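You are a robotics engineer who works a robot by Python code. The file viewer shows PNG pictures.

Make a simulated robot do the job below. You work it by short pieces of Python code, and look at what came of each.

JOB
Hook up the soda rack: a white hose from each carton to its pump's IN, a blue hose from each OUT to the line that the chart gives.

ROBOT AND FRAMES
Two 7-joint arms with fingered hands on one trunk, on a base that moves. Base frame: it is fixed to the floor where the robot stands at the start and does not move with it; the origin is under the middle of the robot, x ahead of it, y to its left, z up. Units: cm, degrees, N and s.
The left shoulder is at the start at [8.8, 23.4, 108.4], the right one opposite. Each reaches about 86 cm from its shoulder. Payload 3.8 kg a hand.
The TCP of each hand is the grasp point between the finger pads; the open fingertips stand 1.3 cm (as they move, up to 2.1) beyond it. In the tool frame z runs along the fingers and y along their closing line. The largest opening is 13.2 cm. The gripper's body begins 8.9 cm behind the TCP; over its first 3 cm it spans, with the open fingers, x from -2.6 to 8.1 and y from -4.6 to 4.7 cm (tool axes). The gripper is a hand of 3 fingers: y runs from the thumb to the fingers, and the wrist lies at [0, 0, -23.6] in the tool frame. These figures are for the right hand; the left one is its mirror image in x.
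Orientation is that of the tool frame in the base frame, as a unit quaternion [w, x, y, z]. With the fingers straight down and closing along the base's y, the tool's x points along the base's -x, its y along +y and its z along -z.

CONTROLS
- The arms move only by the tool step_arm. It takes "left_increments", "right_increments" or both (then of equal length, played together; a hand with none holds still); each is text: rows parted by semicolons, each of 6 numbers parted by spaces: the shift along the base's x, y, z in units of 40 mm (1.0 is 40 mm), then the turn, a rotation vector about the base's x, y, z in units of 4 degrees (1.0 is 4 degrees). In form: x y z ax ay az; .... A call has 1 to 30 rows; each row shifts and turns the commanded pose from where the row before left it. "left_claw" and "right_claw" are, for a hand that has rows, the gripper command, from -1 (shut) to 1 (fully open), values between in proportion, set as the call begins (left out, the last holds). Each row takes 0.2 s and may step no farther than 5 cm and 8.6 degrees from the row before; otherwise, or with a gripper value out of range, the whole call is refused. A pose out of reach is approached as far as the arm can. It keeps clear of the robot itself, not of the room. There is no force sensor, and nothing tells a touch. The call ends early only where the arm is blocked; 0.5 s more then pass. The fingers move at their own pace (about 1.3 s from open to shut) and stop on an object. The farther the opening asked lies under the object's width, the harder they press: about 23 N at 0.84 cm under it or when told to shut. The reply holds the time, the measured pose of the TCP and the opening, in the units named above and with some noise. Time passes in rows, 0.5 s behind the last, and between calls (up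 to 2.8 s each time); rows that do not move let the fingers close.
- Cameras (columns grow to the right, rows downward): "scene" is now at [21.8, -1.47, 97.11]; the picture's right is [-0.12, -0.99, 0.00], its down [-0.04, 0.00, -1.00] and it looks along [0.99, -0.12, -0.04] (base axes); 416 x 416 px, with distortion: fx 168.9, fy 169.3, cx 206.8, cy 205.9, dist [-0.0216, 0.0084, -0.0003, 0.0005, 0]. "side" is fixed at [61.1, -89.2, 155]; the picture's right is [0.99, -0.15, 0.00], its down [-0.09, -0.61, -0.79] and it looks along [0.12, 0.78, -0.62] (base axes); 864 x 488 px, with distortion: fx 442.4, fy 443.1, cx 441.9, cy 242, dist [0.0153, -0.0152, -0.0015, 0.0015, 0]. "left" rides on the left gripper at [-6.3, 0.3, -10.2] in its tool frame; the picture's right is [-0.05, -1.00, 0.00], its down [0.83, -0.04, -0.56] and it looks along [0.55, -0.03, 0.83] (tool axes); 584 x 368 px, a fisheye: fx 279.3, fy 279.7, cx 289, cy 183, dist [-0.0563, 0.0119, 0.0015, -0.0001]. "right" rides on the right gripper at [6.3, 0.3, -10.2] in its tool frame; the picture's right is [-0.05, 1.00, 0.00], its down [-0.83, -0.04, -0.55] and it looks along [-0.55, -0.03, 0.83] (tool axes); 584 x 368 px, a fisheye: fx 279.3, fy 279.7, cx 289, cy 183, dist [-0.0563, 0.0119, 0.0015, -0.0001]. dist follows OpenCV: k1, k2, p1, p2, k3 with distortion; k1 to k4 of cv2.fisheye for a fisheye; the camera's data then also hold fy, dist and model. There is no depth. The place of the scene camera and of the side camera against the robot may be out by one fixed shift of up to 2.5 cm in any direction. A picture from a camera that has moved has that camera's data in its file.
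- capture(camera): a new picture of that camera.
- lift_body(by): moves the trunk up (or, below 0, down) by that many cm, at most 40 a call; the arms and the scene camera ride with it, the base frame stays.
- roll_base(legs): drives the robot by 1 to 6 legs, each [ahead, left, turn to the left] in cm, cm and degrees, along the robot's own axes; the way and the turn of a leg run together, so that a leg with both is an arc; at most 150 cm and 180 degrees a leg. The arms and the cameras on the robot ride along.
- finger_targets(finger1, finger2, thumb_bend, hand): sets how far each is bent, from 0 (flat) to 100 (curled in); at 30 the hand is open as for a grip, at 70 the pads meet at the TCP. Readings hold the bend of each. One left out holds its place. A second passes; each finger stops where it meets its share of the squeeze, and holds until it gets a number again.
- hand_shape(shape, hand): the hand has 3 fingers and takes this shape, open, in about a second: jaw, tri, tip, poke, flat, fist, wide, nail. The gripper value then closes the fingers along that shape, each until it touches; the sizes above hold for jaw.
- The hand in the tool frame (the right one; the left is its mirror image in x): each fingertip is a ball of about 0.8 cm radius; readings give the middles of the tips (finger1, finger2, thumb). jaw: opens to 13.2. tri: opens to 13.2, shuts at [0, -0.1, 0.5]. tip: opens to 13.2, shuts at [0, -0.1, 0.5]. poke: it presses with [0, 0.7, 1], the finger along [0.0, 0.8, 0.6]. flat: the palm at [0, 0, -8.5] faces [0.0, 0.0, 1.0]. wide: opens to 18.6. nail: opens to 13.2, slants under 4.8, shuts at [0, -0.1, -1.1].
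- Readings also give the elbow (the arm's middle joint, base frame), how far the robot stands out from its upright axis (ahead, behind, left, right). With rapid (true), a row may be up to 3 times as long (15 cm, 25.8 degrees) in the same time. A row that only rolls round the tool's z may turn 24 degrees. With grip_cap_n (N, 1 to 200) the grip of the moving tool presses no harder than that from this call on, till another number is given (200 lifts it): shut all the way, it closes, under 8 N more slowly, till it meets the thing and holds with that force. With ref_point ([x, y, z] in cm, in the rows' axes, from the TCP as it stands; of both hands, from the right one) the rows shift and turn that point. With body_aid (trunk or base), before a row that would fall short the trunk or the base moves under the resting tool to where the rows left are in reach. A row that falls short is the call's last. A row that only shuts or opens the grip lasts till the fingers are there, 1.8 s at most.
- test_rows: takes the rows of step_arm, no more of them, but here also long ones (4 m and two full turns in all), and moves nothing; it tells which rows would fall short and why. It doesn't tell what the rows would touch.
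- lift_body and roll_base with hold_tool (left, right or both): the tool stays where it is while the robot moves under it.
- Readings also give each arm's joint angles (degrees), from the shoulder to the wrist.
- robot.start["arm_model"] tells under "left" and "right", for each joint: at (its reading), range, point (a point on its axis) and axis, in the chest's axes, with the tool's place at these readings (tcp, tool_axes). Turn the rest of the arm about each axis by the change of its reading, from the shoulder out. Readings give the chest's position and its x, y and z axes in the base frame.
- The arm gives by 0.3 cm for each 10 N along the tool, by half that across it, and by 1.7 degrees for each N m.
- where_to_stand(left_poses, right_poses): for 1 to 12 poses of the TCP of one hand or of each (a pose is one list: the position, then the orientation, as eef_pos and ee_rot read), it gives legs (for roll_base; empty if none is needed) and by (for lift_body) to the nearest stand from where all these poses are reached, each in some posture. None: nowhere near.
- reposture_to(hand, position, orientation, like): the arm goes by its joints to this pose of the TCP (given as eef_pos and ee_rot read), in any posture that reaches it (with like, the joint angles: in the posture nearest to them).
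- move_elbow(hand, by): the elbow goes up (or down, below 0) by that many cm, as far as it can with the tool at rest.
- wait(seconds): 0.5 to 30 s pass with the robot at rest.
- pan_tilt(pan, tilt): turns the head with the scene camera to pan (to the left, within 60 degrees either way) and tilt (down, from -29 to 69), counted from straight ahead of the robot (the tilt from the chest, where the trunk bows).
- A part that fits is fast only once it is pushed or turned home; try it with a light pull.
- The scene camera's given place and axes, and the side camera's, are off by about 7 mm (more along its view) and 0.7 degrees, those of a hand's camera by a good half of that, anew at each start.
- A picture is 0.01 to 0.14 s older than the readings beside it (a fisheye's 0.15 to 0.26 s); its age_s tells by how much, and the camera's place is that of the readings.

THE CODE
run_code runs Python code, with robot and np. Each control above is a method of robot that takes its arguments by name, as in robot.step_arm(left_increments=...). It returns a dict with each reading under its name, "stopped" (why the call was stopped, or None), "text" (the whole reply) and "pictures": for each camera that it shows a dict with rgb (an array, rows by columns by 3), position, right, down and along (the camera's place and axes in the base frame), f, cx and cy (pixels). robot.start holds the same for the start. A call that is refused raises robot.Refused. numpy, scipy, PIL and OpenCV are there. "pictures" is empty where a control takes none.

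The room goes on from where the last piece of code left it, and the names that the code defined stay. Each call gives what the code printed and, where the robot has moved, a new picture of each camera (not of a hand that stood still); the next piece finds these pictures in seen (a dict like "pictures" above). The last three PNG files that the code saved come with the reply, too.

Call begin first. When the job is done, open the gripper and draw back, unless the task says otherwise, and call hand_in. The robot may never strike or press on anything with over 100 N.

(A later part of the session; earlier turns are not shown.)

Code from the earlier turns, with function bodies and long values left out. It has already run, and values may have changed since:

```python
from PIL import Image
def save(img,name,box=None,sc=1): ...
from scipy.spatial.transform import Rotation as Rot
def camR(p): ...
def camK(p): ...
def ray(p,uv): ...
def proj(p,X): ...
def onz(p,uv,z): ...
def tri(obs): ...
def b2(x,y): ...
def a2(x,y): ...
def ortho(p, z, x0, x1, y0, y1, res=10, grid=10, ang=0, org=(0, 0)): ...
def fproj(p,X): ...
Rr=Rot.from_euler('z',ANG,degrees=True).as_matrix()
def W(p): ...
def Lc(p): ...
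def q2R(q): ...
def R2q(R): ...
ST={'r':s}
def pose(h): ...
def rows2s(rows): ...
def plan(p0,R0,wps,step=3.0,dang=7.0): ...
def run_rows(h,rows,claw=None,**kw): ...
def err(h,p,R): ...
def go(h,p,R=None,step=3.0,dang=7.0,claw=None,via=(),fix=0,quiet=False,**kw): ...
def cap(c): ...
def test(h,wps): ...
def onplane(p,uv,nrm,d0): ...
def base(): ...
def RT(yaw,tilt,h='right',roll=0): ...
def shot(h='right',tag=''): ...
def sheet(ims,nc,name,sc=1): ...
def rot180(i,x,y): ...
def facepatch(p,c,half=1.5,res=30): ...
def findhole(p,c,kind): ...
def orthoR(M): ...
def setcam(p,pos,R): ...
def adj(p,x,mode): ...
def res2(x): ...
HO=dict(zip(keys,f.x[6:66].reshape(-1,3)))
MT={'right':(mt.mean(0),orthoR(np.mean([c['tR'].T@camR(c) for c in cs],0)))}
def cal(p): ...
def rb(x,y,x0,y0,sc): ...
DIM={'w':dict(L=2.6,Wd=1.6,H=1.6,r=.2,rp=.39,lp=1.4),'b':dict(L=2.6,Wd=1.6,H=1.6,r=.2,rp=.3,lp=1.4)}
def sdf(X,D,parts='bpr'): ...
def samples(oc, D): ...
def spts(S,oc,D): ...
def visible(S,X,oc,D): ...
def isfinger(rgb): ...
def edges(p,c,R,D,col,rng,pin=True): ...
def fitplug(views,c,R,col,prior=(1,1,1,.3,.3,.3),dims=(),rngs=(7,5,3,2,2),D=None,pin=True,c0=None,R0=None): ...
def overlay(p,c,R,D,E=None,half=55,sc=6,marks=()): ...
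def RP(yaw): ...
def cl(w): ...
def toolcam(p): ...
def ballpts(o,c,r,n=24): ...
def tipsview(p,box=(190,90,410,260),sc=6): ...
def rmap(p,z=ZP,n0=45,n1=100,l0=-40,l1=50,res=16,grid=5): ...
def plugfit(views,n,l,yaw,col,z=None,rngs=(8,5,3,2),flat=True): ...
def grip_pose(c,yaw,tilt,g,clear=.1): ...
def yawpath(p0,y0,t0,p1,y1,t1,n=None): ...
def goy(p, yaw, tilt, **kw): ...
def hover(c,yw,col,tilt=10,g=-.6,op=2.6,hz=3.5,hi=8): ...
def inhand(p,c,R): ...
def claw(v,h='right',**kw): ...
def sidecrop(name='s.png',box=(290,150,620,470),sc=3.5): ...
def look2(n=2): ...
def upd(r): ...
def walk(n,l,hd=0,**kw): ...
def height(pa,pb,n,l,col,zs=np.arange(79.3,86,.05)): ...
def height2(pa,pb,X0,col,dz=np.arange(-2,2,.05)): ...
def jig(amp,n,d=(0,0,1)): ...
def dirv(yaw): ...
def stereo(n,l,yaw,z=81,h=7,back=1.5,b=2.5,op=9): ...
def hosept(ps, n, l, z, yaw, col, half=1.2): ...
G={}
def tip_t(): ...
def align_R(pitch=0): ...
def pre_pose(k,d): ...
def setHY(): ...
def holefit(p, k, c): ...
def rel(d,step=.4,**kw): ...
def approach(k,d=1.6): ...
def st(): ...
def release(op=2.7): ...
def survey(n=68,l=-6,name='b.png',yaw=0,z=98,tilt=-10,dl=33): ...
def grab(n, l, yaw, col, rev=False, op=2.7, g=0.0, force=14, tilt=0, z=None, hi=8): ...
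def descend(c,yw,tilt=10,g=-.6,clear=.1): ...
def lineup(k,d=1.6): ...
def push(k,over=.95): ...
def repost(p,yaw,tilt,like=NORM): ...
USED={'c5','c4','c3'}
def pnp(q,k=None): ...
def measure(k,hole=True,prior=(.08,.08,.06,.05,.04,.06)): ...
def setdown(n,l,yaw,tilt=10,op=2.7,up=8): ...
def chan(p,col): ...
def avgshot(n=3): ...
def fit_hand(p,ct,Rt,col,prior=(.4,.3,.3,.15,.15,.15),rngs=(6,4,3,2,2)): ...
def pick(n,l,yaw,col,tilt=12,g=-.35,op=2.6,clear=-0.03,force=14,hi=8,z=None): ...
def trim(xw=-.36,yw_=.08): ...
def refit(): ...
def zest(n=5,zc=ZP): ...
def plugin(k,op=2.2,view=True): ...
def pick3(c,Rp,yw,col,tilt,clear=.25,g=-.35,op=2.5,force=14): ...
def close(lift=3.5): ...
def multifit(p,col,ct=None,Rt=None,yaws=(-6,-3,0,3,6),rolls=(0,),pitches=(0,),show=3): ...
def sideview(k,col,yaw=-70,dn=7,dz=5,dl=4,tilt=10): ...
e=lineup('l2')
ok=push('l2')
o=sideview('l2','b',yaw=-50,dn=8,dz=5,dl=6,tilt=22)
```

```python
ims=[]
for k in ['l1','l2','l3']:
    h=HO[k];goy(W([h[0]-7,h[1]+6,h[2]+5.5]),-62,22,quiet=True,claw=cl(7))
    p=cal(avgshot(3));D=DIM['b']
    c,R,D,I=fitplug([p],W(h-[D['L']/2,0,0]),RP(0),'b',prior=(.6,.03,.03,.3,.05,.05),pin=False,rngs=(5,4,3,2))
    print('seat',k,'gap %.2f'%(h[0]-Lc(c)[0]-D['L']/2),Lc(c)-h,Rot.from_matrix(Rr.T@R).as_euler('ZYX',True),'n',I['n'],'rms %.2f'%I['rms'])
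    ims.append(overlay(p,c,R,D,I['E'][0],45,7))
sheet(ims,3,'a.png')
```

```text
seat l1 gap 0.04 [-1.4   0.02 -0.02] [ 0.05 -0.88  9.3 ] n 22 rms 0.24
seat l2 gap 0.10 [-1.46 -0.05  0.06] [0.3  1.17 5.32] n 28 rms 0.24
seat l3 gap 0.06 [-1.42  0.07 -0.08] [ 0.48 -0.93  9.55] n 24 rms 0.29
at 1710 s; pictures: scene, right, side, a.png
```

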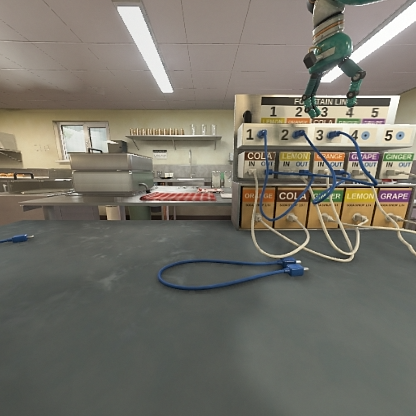

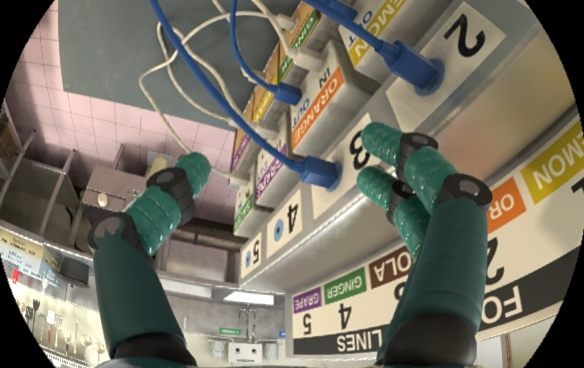

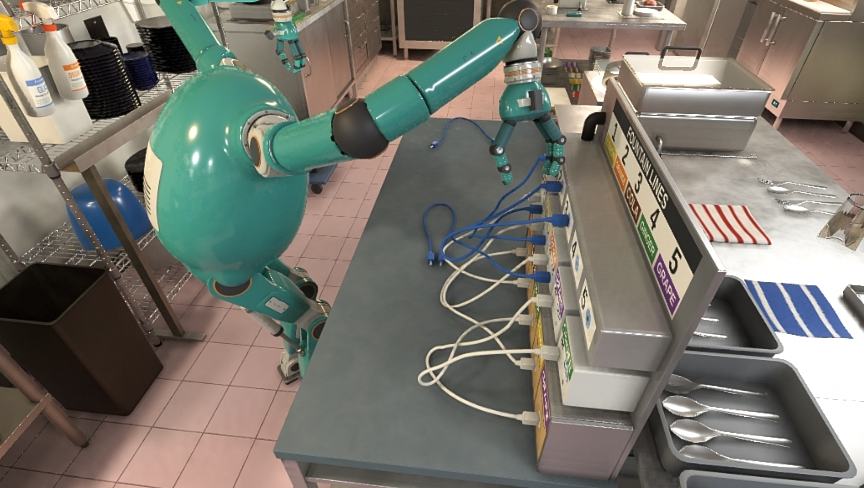

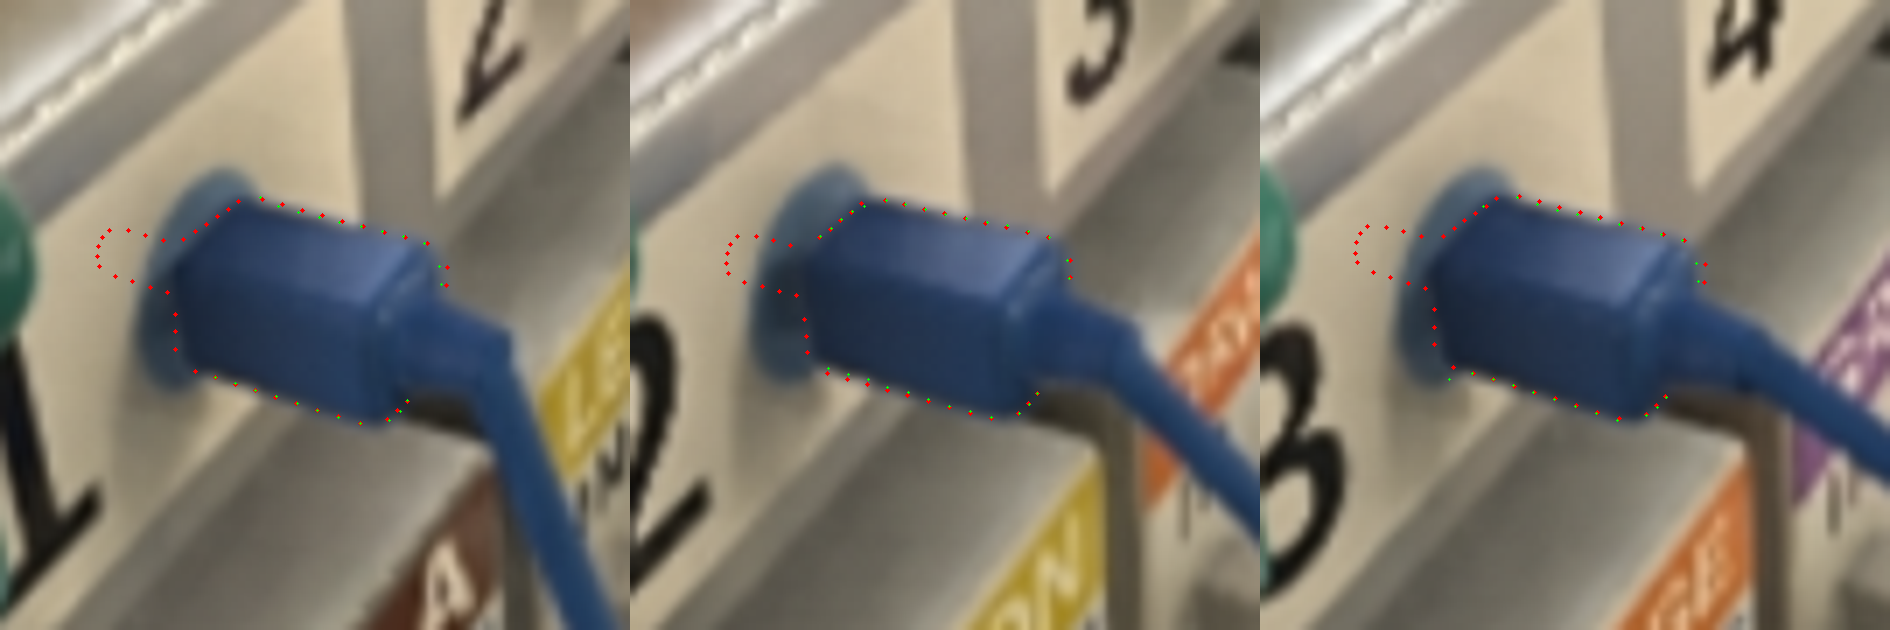

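```python
h=HO['l2'];c=W(h-[1.36+.15,0,0])
goy(W([89,4.8,116]),0,16,quiet=True,claw=cl(2.8))
R=RT(0,13);ctw=np.array([-.2,.08,.85]);tp=c-R@ctw
goy(tp+W([-1.2,0,3.5]),0,13,step=1.5)
p=shot();q,ob=pnp(cal(p),None)
ct,Rt=inhand(p,c,RP(0));print('expected',ct)
t,Rm=MT['right'];Rc=camR(q);print('by pnp',t+Rm@(Rc.T@(c-q['position'])))
goy(tp,0,13,step=.6)
p=shot();ct,Rt=inhand(p,c,RP(0));print('expected',ct)
G['z0']=ct[2]
G['ct'],G['Rt'],o=fit_hand(p,ct,Rt,'b',prior=(.25,.3,.12,.05,.05,.15));save(o,'a.png')
```

```text
go right rackpos [ 94.29   4.66 114.05] err [0.06 0.03 0.26] [-0.08 -0.37 -0.25] w 2.9 j [74.8, 100.5, -17.2, 64.2, 79.6, -114.4, -65.2]
pnp ['l4'] shift [-0.05 -0.06  0.07] res 0.03
expected [-0.71  0.11  4.4 ]
by pnp [-0.75  0.19  4.48]
go right rackpos [ 95.49   4.79 110.96] err [ 0.03 -0.09 -0.15] [-0.01 -0.25  0.34] w 2.9 j [66.8, 101.2, -16.5, 64.9, 83.2, -107.9, -64.1]
expected [-0.25  0.14  1.03]
in hand [-0.22  0.05  1.01] ypr [ 0.87  0.29 -1.58] n 27 rms 0.23 tip [-2.96  0.1   1.51]
at 1716 s; pictures: scene, right, side, a.png
```

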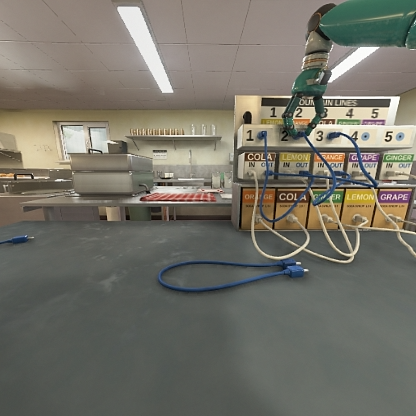

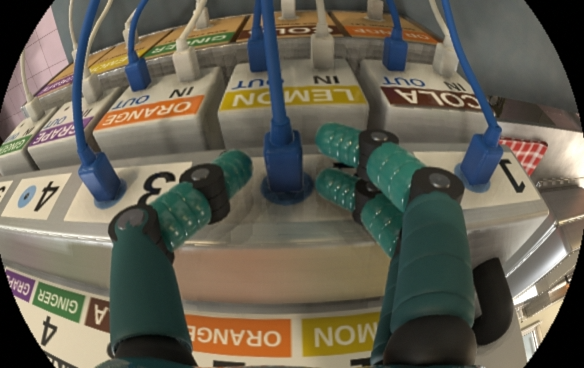

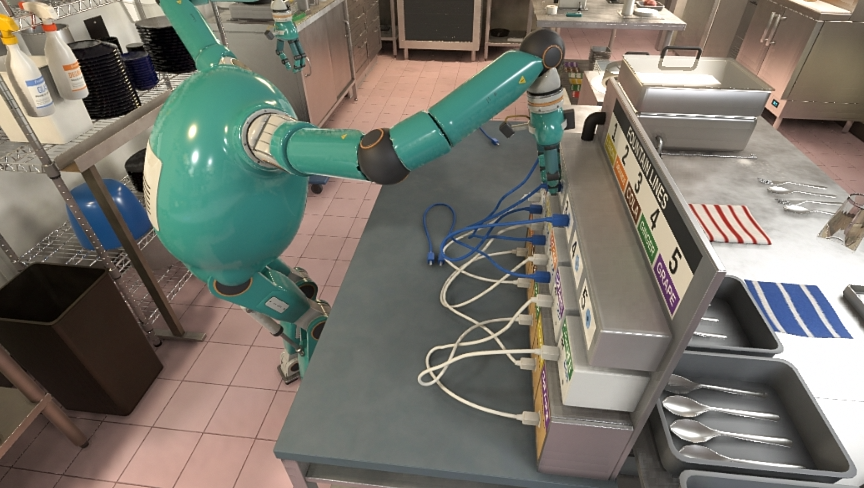

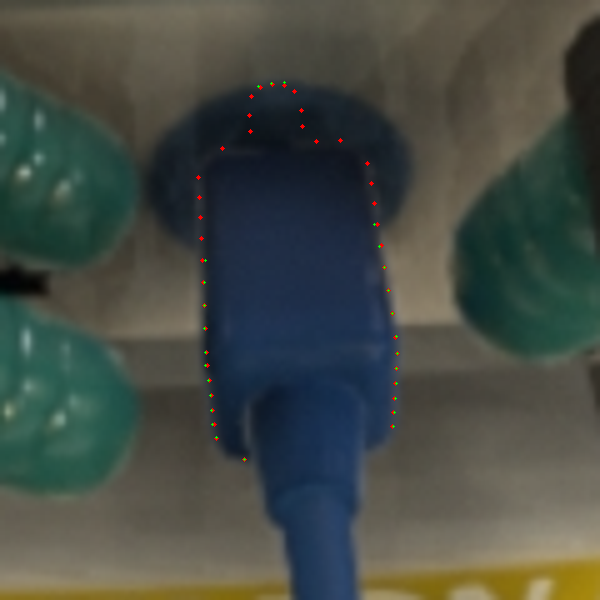

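```python
print({k:v for k,v in ST['r'].items() if 'tip' in k or 'finger' in k})
rel([-.3,0,-.1],step=.3);claw(-1,grip_cap_n=20);p0=st()
def crop(p,box=(235,120,335,220),sc=6): return np.array(Image.fromarray(p['rgb']).crop(box).resize(((box[2]-box[0])*sc,(box[3]-box[1])*sc),Image.BICUBIC))[::-1,::-1].copy()
ims=[crop(avgshot(2))]
rel([.6,0,0],step=.15);st();ims.append(crop(avgshot(2)))
rel([.6,0,0],step=.15);st();ims.append(crop(avgshot(2)))
rel([-1.0,0,0],step=.25);st();ims.append(crop(avgshot(2)))
sheet(ims,4,'c.png',.8)
```

```text
{'left_fingertips': [[-1.22, 2.16, 0.49], [1.21, 2.09, 0.54], [0.01, -2.3, 0.44]], 'right_fingertips': [[1.11, 2.21, 0.5], [-1.21, 2.19, 0.56], [-0.05, -2.24, 0.4]]}
tcp [ 95.19   4.76 110.91] tilt 12.87 cam [ 86.89   5.02 119.35] w 1.32
tcp [ 95.4    4.63 110.89] tilt 12.51 cam [ 86.9   5.2 119.6] w 1.32
tcp [ 95.55   4.74 110.94] tilt 12.28 cam [ 87.34   5.05 119.55] w 1.31
tcp [ 95.45   4.72 110.92] tilt 13.09 cam [ 87.04   5.11 119.4 ] w 1.3
at 1726 s; pictures: scene, right, side, c.png
```

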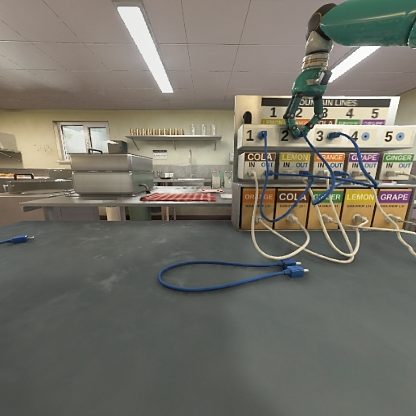

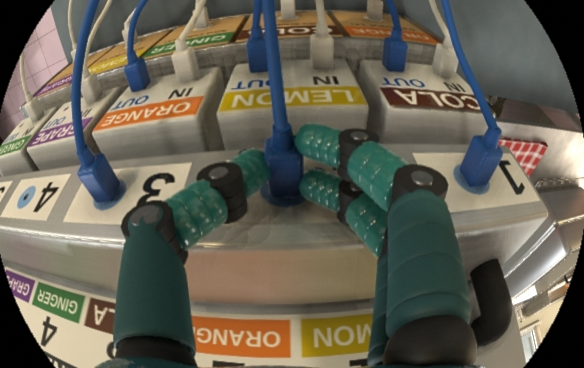

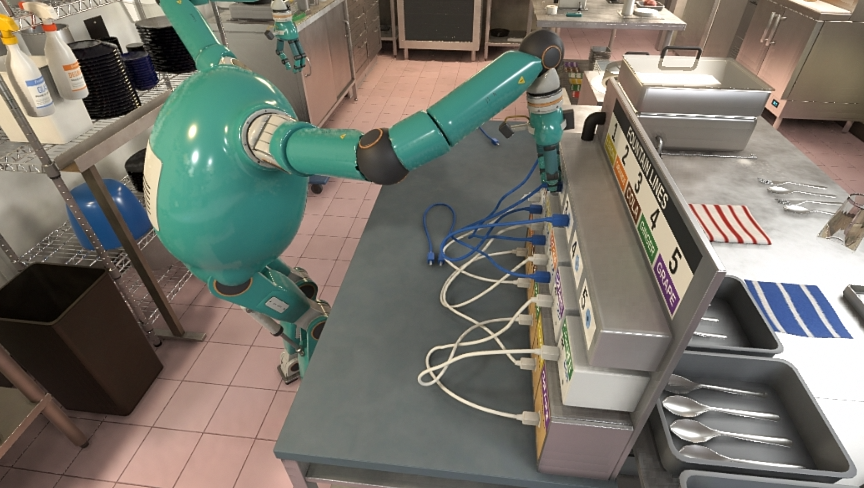

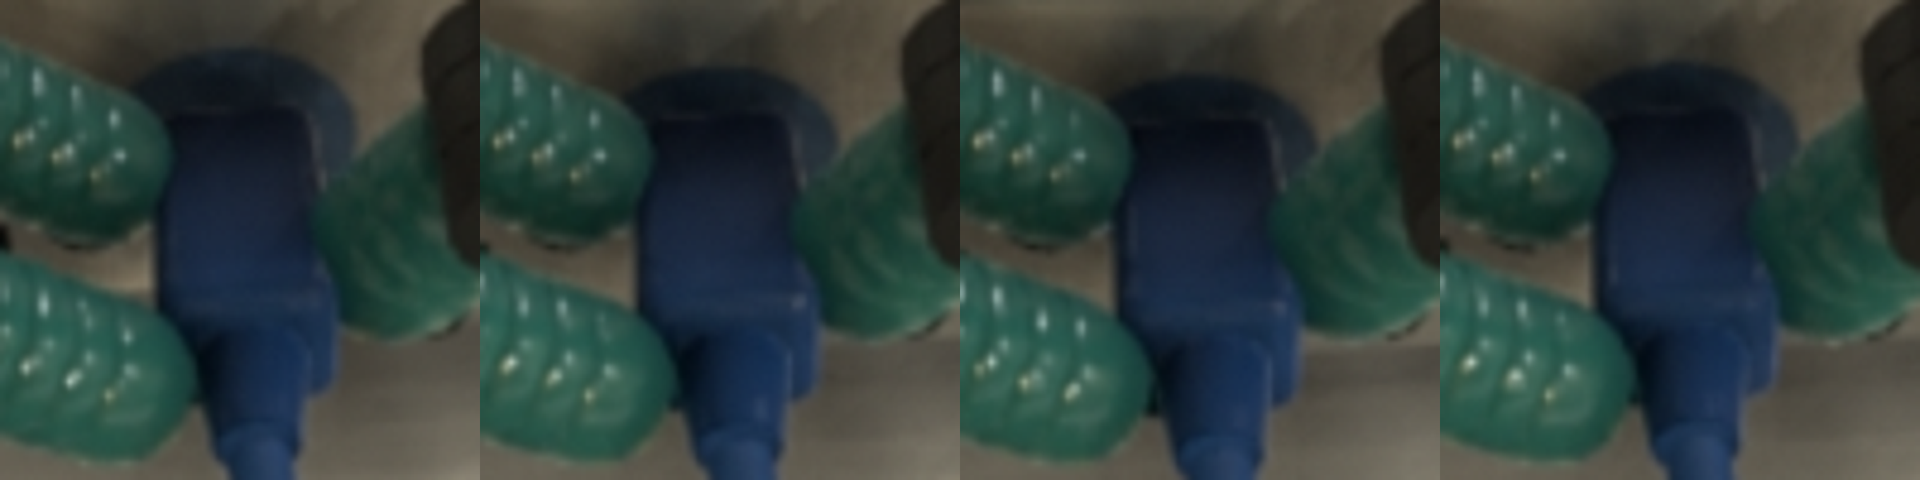

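```python
rel([-.5,0,0],step=.15);st();ims=[crop(avgshot(2))]
rel([1.2,0,0],step=.2);st();ims.append(crop(avgshot(2)))
rel([-.6,0,0],step=.25);st()
sheet(ims,2,'c.png',.8)
release(2.4)
goy(W([89,4.79+2,115]),0,20,quiet=True)
def seat(k,dn=7,dl=6,dz=5.5,yaw=-62,tilt=22,col='b'):
    h=HO[k];goy(W([h[0]-dn,h[1]+dl,h[2]+dz]),yaw,tilt,quiet=True,claw=cl(7))
    p=cal(avgshot(3));D=DIM[col]
    c,R,D,I=fitplug([p],W(h-[D['L']/2,0,0]),RP(0),col,prior=(.6,.03,.03,.3,.05,.05),pin=False,rngs=(5,4,3,2))
    print('seat',k,'gap %.2f'%(h[0]-Lc(c)[0]-D['L']/2),Lc(c)-h,Rot.from_matrix(Rr.T@R).as_euler('ZYX',True),'n',I['n'],'rms %.2f'%I['rms'])
    return overlay(p,c,R,D,I['E'][0],45,7)
save(seat('l2'),'a.png')
```

```text
tcp [ 95.31   4.77 110.82] tilt 13.32 cam [ 86.91   5.08 119.32] w 1.3
tcp [ 95.55   4.73 110.98] tilt 12.39 cam [ 87.12   5.13 119.61] w 1.31
tcp [ 95.41   4.8  110.89] tilt 12.85 cam [ 87.07   5.14 119.5 ] w 1.31
seat l2 gap -0.04 [-1.32 -0.   -0.  ] [ 0.46 -0.03  9.04] n 28 rms 0.29
at 1740 s; pictures: scene, right, side, c.png, a.png
```

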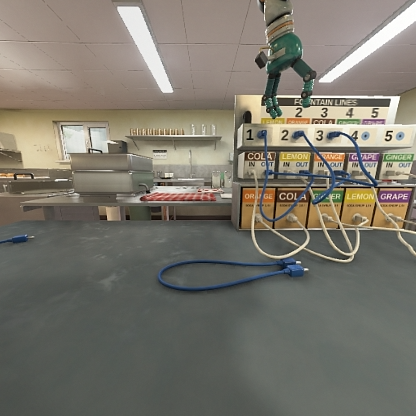

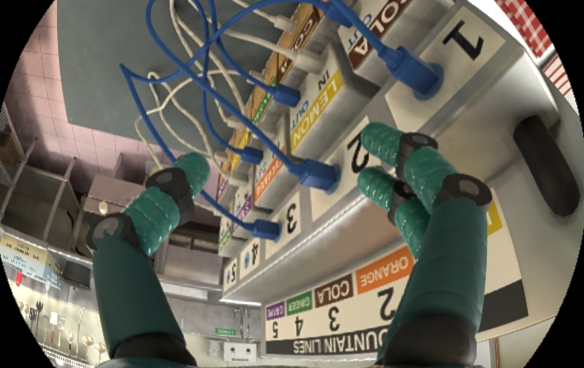

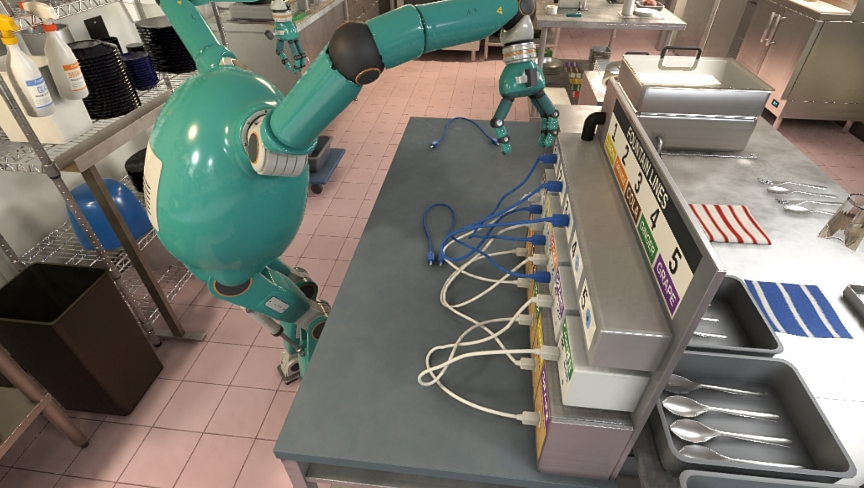

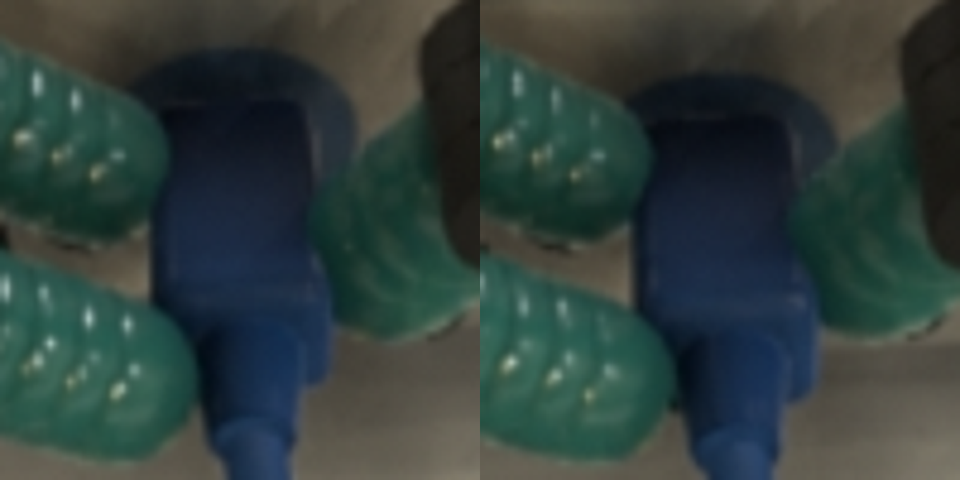

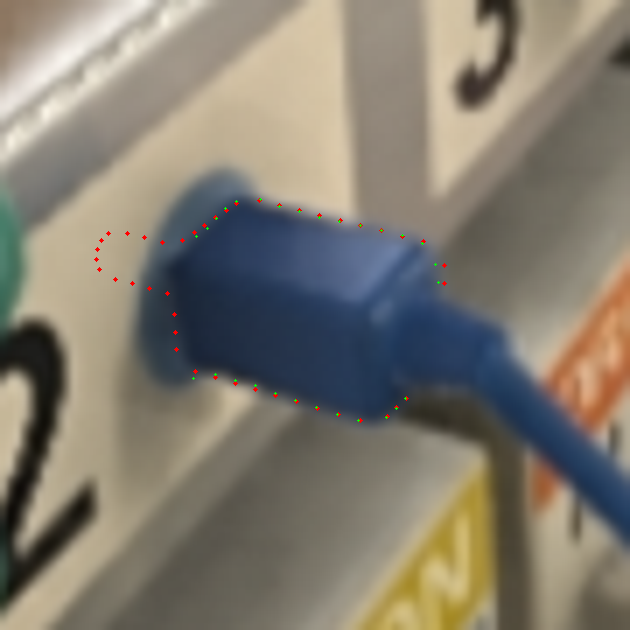

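```python
goy(W([87,10,117]),-20,24,quiet=True)
goy(W([80,16,112]),-30,24,quiet=True)
goy(W([72,20,100]),-60,15)
```

```text
go right rackpos [72.1  20.05 99.81] err [-0.11 -0.03  0.19] [-0.3  -0.2  -0.25] w 6.91 j [15.4, 131.9, 8.4, 122.6, 115.2, -80.1, 48.6]
at 1744 s; pictures: scene, right, side
```

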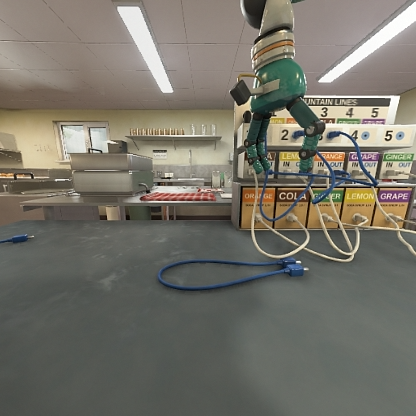

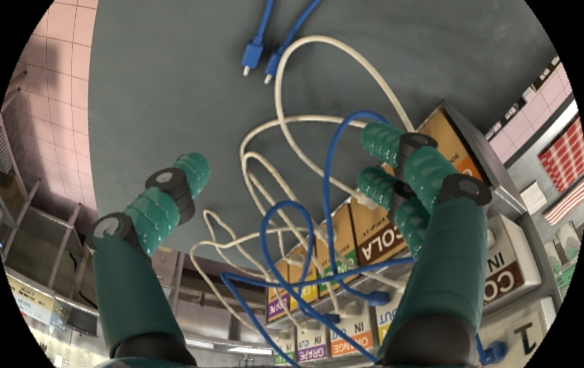

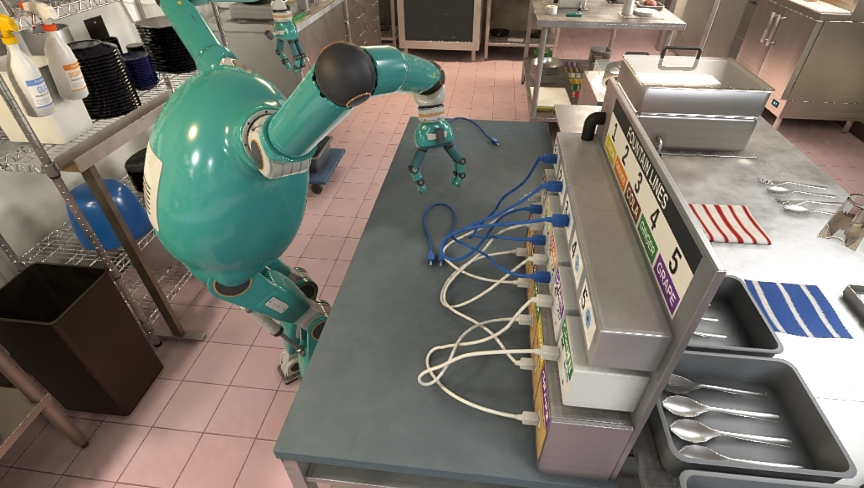

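```python
walk(17,40,25,hold_tool='right')
goy(W([69,20,92]),-86,-8,claw=1)
p1=cal(avgshot(2));save(rmap(p1,n0=56,n1=86,l0=2,l1=50,res=28),'b.png')
a=plugfit([p1],70.2,16.2,-86,'b');b=plugfit([p1],72.8,16.2,-86,'b');sheet([a[3][0],b[3][0]],2,'a.png')
```

```text
base (array([17.16, 40.3 ]), 31.099999999999998) hand [72.22 20.06 99.97]
go right rackpos [68.94 19.76 91.9 ] err [0.12 0.22 0.1 ] [-0.14  0.07  0.12] w 13.17 j [49.4, 131.0, -49.5, 122.5, 124.0, -53.8, 36.1]
plug [70.24 16.2  79.95] [-83.99   0.71   0.37] n 47 rms 0.20
plug [73.03 16.23 79.95] [-85.92   0.17  -0.96] n 28 rms 0.26
at 1752 s; pictures: scene, right, left, side, b.png, a.png
```

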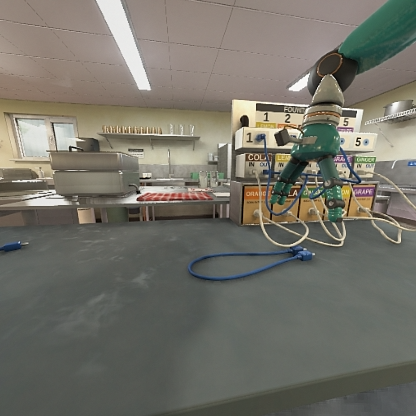

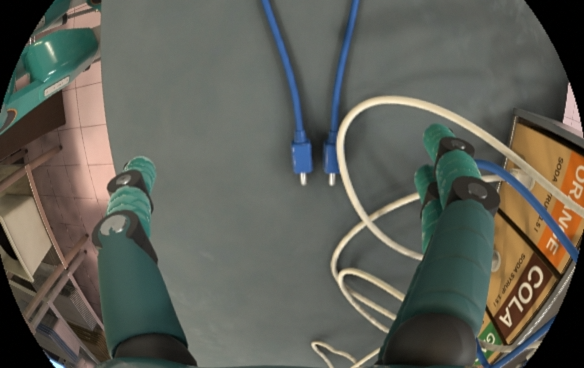

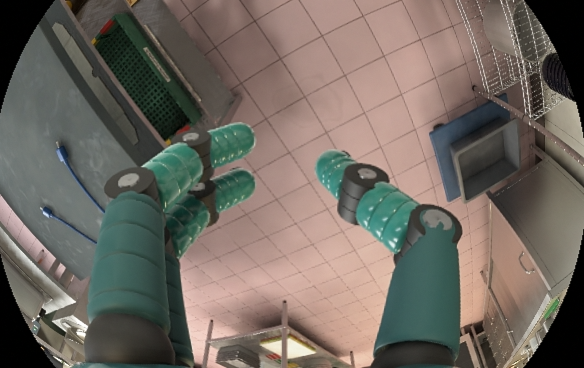

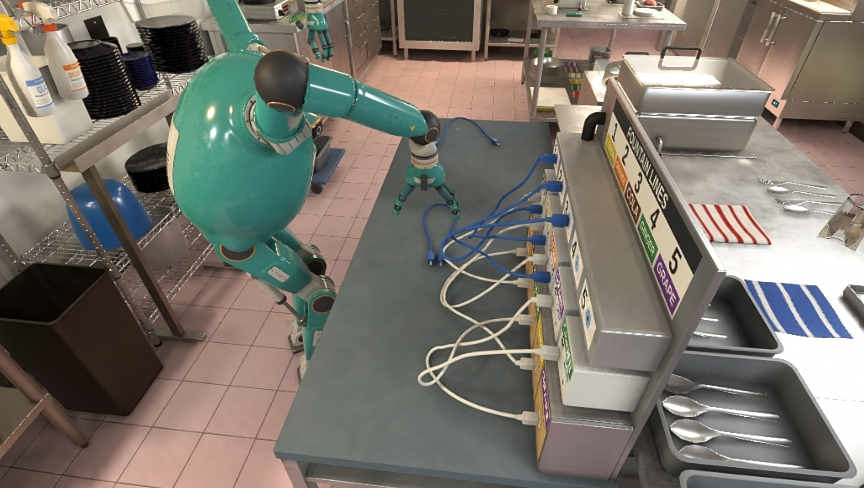

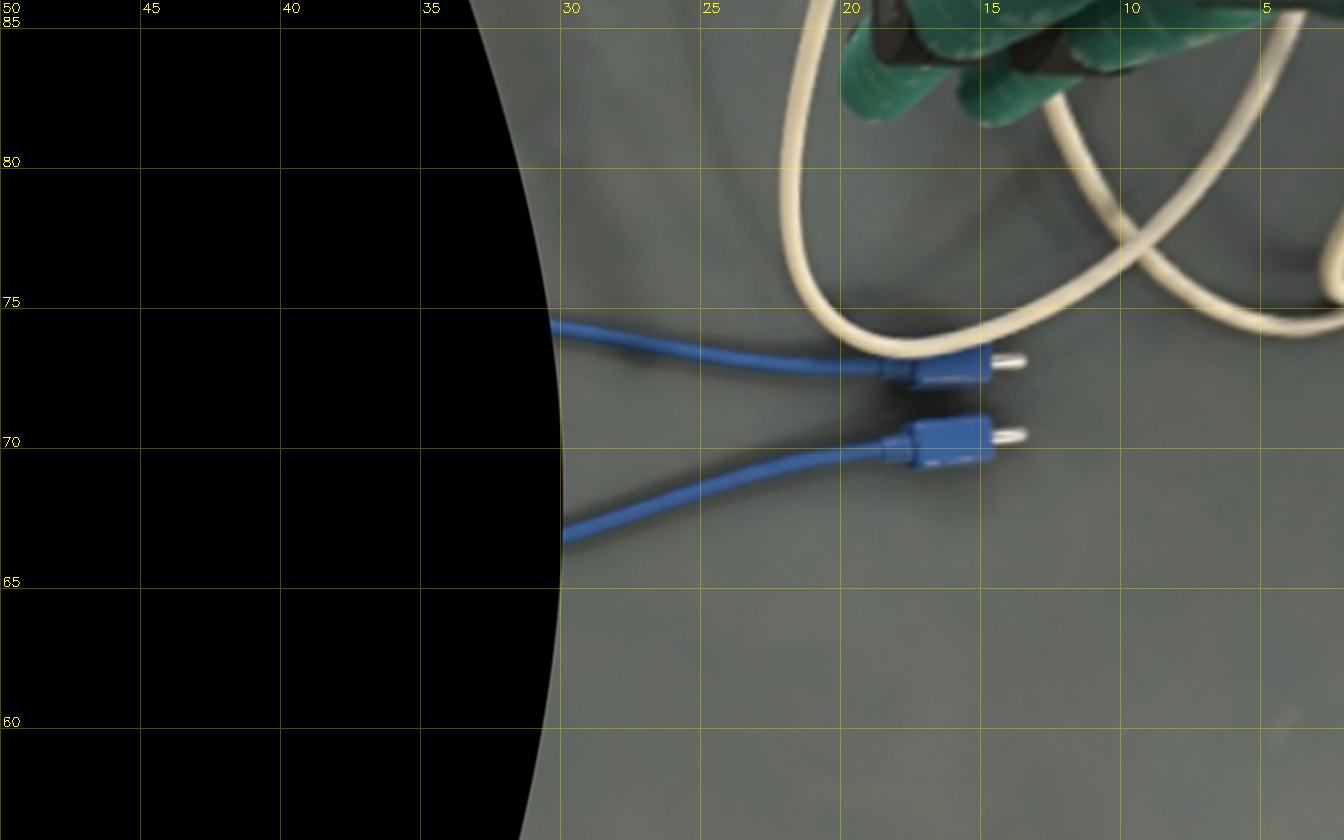

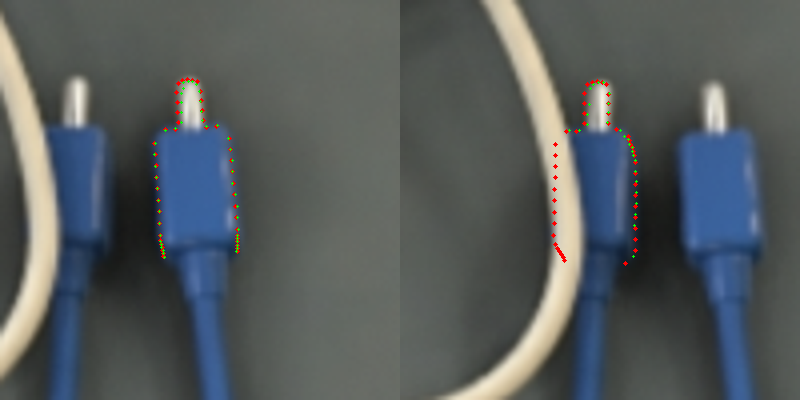

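```python
goy(W([70,26,88]),0,2,claw=cl(6),quiet=True)
goy(W([71.0,26,84]),0,2,step=1.5)
print(ST['r']['right_fingertips'])
tp,tR=pose('right');print([Lc(tp+tR@np.array(t)) for t in ST['r']['right_fingertips']])
p=cal(shot());save(rmap(p,z=79.45,n0=62,n1=84,l0=10,l1=44,res=30),'b.png')
```

```text
go right rackpos [70.98 26.   83.99] err [ 0.01 -0.01  0.01] [ 0.18 -0.17  0.36] w 6.01 j [47.5, 101.8, -38.2, 121.3, 90.7, -72.0, -19.4]
[[1.24, 3.75, 0.5], [-1.2, 3.81, 0.51], [-0.01, -3.87, 0.39]]
[array([69.79, 29.76, 83.44]), array([72.22, 29.8 , 83.51]), array([70.98, 22.13, 83.62])]
at 1757 s; pictures: scene, right, side, b.png
```

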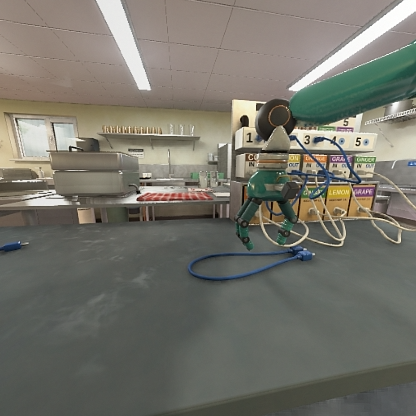

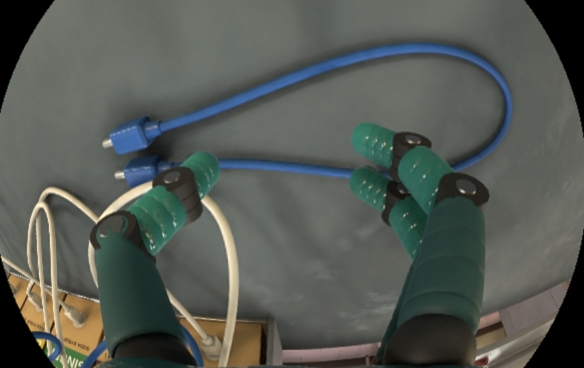

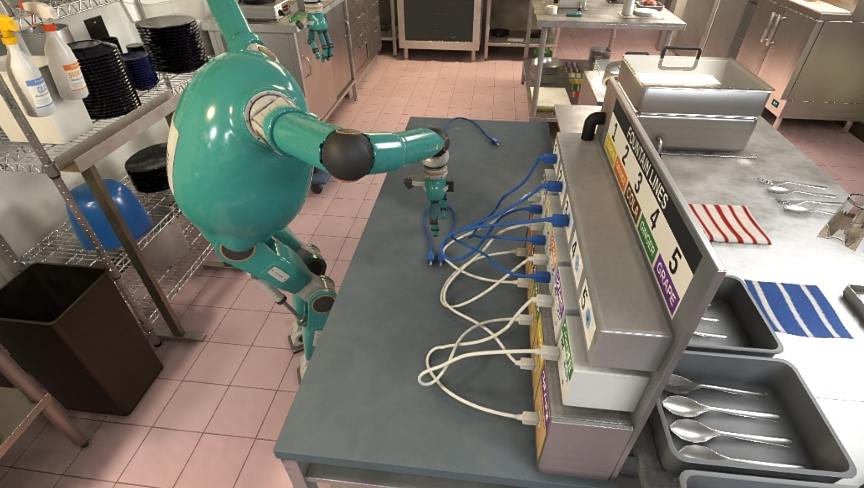

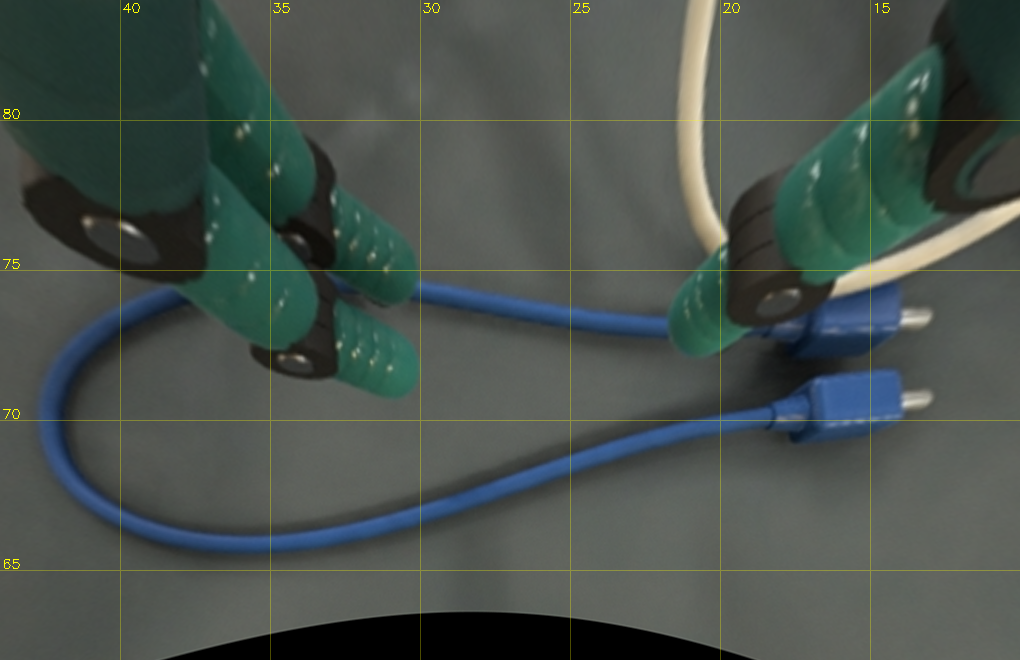

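```python
goy(W([71.0,26.2,81.5]),0,1,step=1,quiet=True)
R=Rot.from_rotvec(W([1,0,0])*np.radians(1.3)).as_matrix()@RT(0,0)
go('right',W([70.9,26.2,80.55]),R,step=.4)
tp,tR=pose('right');print([Lc(tp+tR@np.array(t)) for t in ST['r']['right_fingertips']])
rel([-8,0,0],step=.6)
p=cal(shot());save(rmap(p,z=79.6,n0=54,n1=84,l0=8,l1=46,res=28),'b.png')
```

```text
go right rackpos [70.89 26.05 80.6 ] err [ 0.05  0.14 -0.05] [0.04 0.06 0.01] w 6.01 j [44.6, 98.7, -40.0, 118.5, 88.8, -68.5, -21.8]
[array([69.65, 29.81, 80.18]), array([72.09, 29.87, 80.18]), array([70.9 , 22.19, 80.12])]
at 1763 s; pictures: scene, right, side, b.png
```

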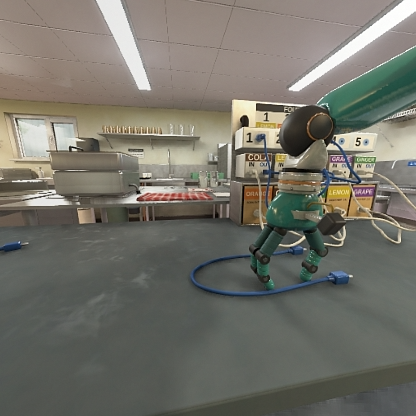

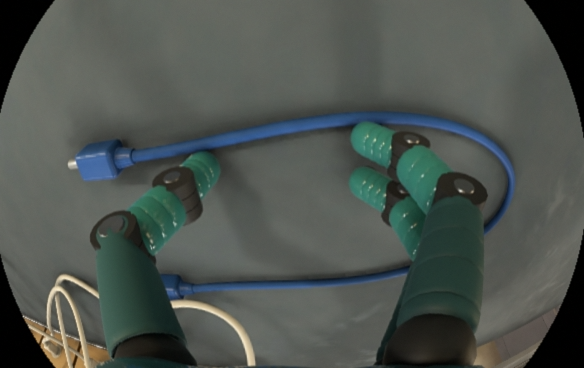

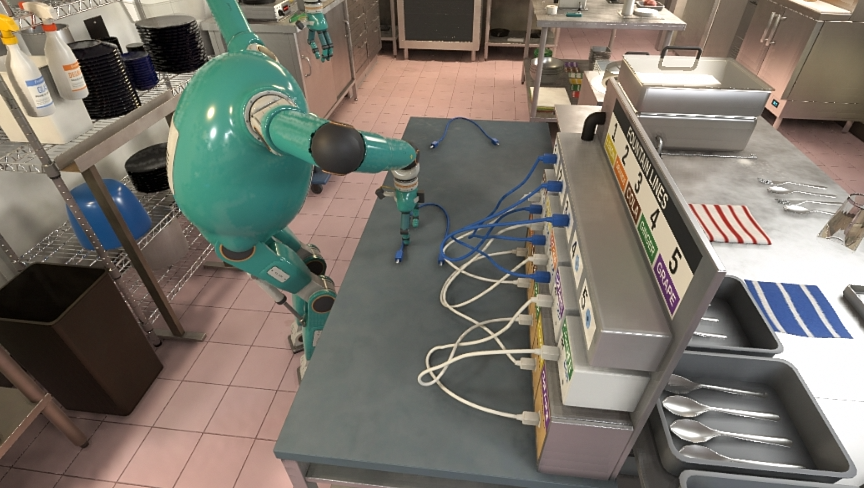

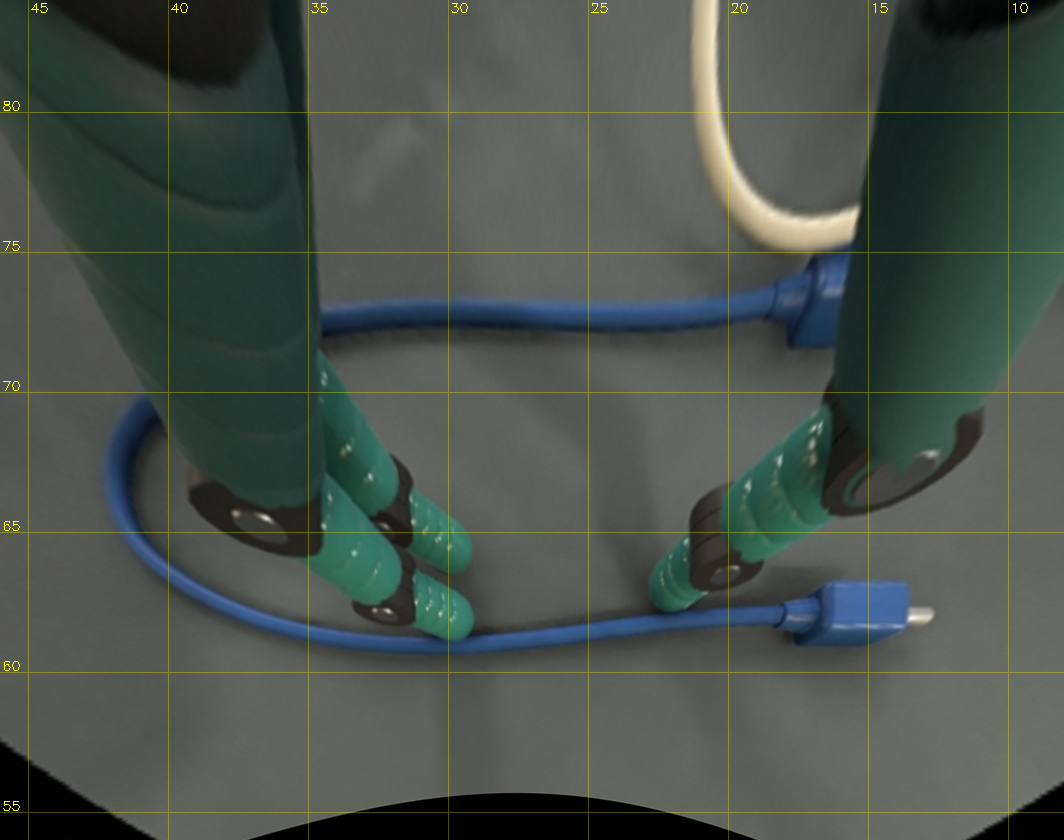

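```python
rel([3,3,0],step=.8);rel([0,7,0],step=1.2);rel([0,11,0],step=.8)
rel([0,-1.5,.3],step=.6);rel([0,0,6],step=1.5);setHY()
p=survey(64,34,'b.png',yaw=0,z=96,dl=25)
```

```text
at 1774 s; pictures: scene, right, side, b.png
```

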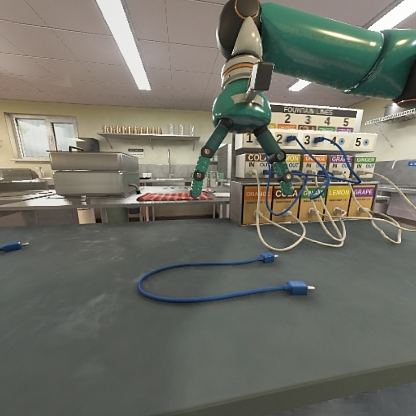

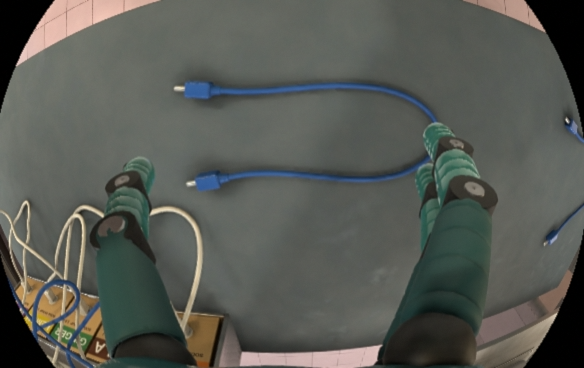

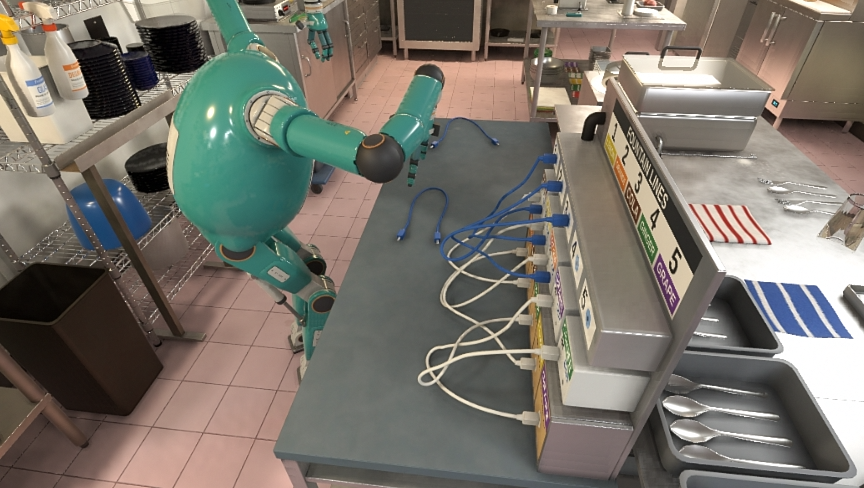

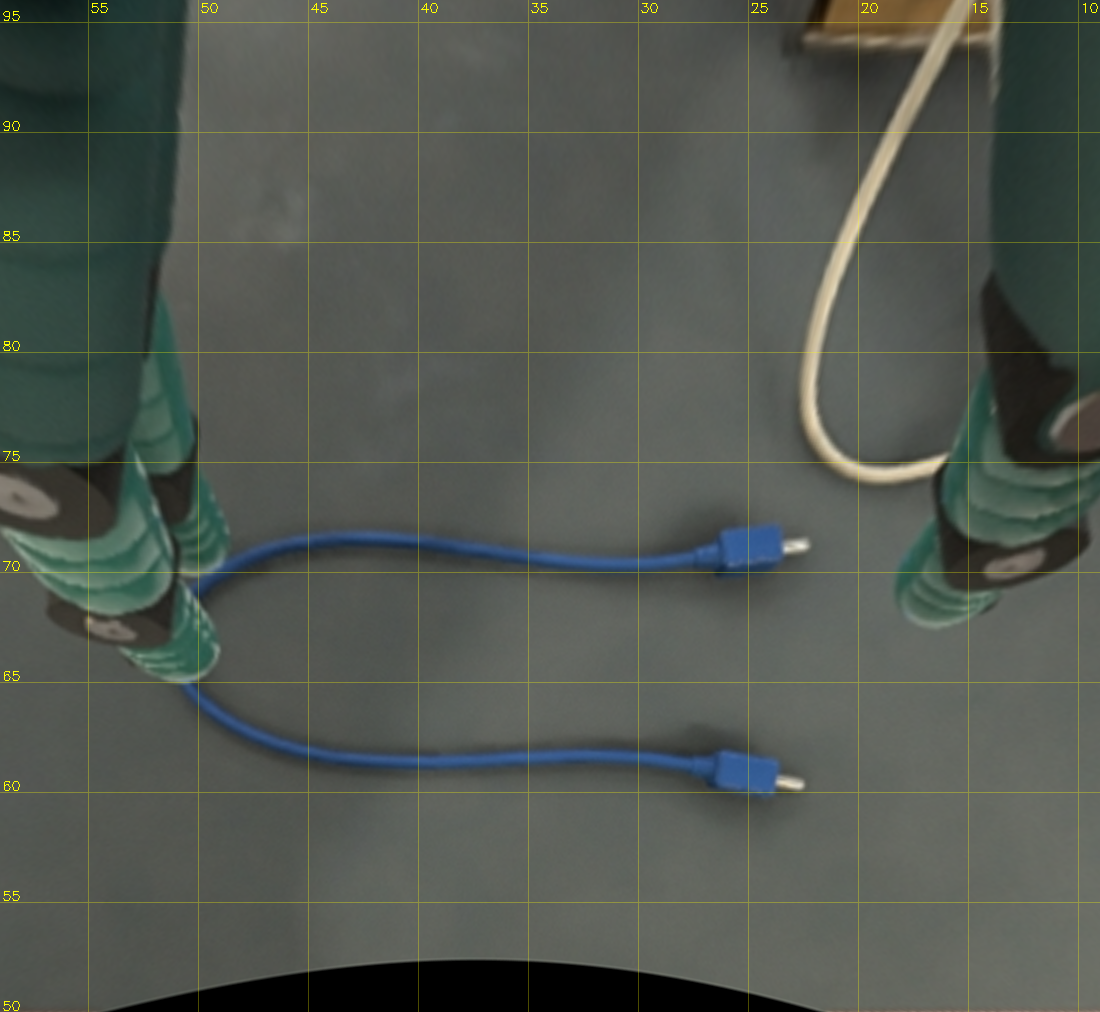

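```python
print([ (j['at'],j['range']) for j in robot.start['arm_model']['right']['joints']] if 'joints' in robot.start['arm_model']['right'] else robot.start['arm_model']['right'])
walk(13,43,22)
pick(60.8,25.1,-99,'b',tilt=13);sheet(G['ov'],2,'a.png');print(G['z0'],zest(1))
```

```text
{'at': [96.44, 81.9, -35.57, 128.9, 112.92, -108.5, -14.56], 'range': [[-66.0, 170.0], [-23.0, 147.0], [-147.0, 147.0], [2.0, 144.0], [-164.0, 164.0], [-115.0, 115.0], [-172.0, 172.0]], 'point': [[2.0, -17.39, 0.0], [4.03, -23.62, 2.17], [8.13, -31.84, 5.19], [18.99, -49.55, 14.49], [21.43, -41.85, 20.34], [22.82, -23.28, 28.25], [25.31, -23.28, 23.34]], 'axis': [[0.0, -0.9553, 0.2955], [0.1121, -0.2937, -0.9493], [0.4245, -0.8496, 0.3129], [-0.7961, -0.1855, 0.5761], [0.0691, 0.9177, 0.3911], [0.8638, -0.2512, 0.4368], [0.4514, 0.0005, -0.8923]], 'slides': [False, False, False, False, False, False, False], 'tcp': [33.49, -23.27, 7.16], 'tool_axes': [[-0.8923, -0.0003, -0.4514], [-0.0005, 1.0, 0.0003], [0.4514, 0.0005, -0.8923]]}
base (array([13.04, 43.09]), 22.4) hand [58.47 29.61 96.16]
go right rackpos [60.88 26.92 84.15] err [0.16 0.1  0.18] [ 0.05  0.13 -0.14] w 2.55 j [63.5, 79.4, -44.0, 123.3, 82.4, -102.0, 89.0]
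plug [60.87 25.21 80.  ] [-100.3     0.82   -0.1 ] n 43 rms 0.24
down: err [0.02 0.15 0.01]
expected [-0.01  0.09  0.85]
in hand [-0.1   0.17  0.82] ypr [-0.11  4.73  0.56] n 42 rms 0.19 tip [-2.79  0.16  1.53]
in hand [-0.11  0.17  0.84] ypr [-0.08  4.86  0.6 ] n 42 rms 0.21 tip [-2.79  0.17  1.55]
in hand [-0.34  0.05  0.89] ypr [0.22 4.77 1.56] n 41 rms 0.22 tip [-3.03  0.06  1.6 ]
z in hand [1.05] 1.05
0.8981525760093189 1.05307811119419
at 1787 s; pictures: scene, right, left, side, a.png
```

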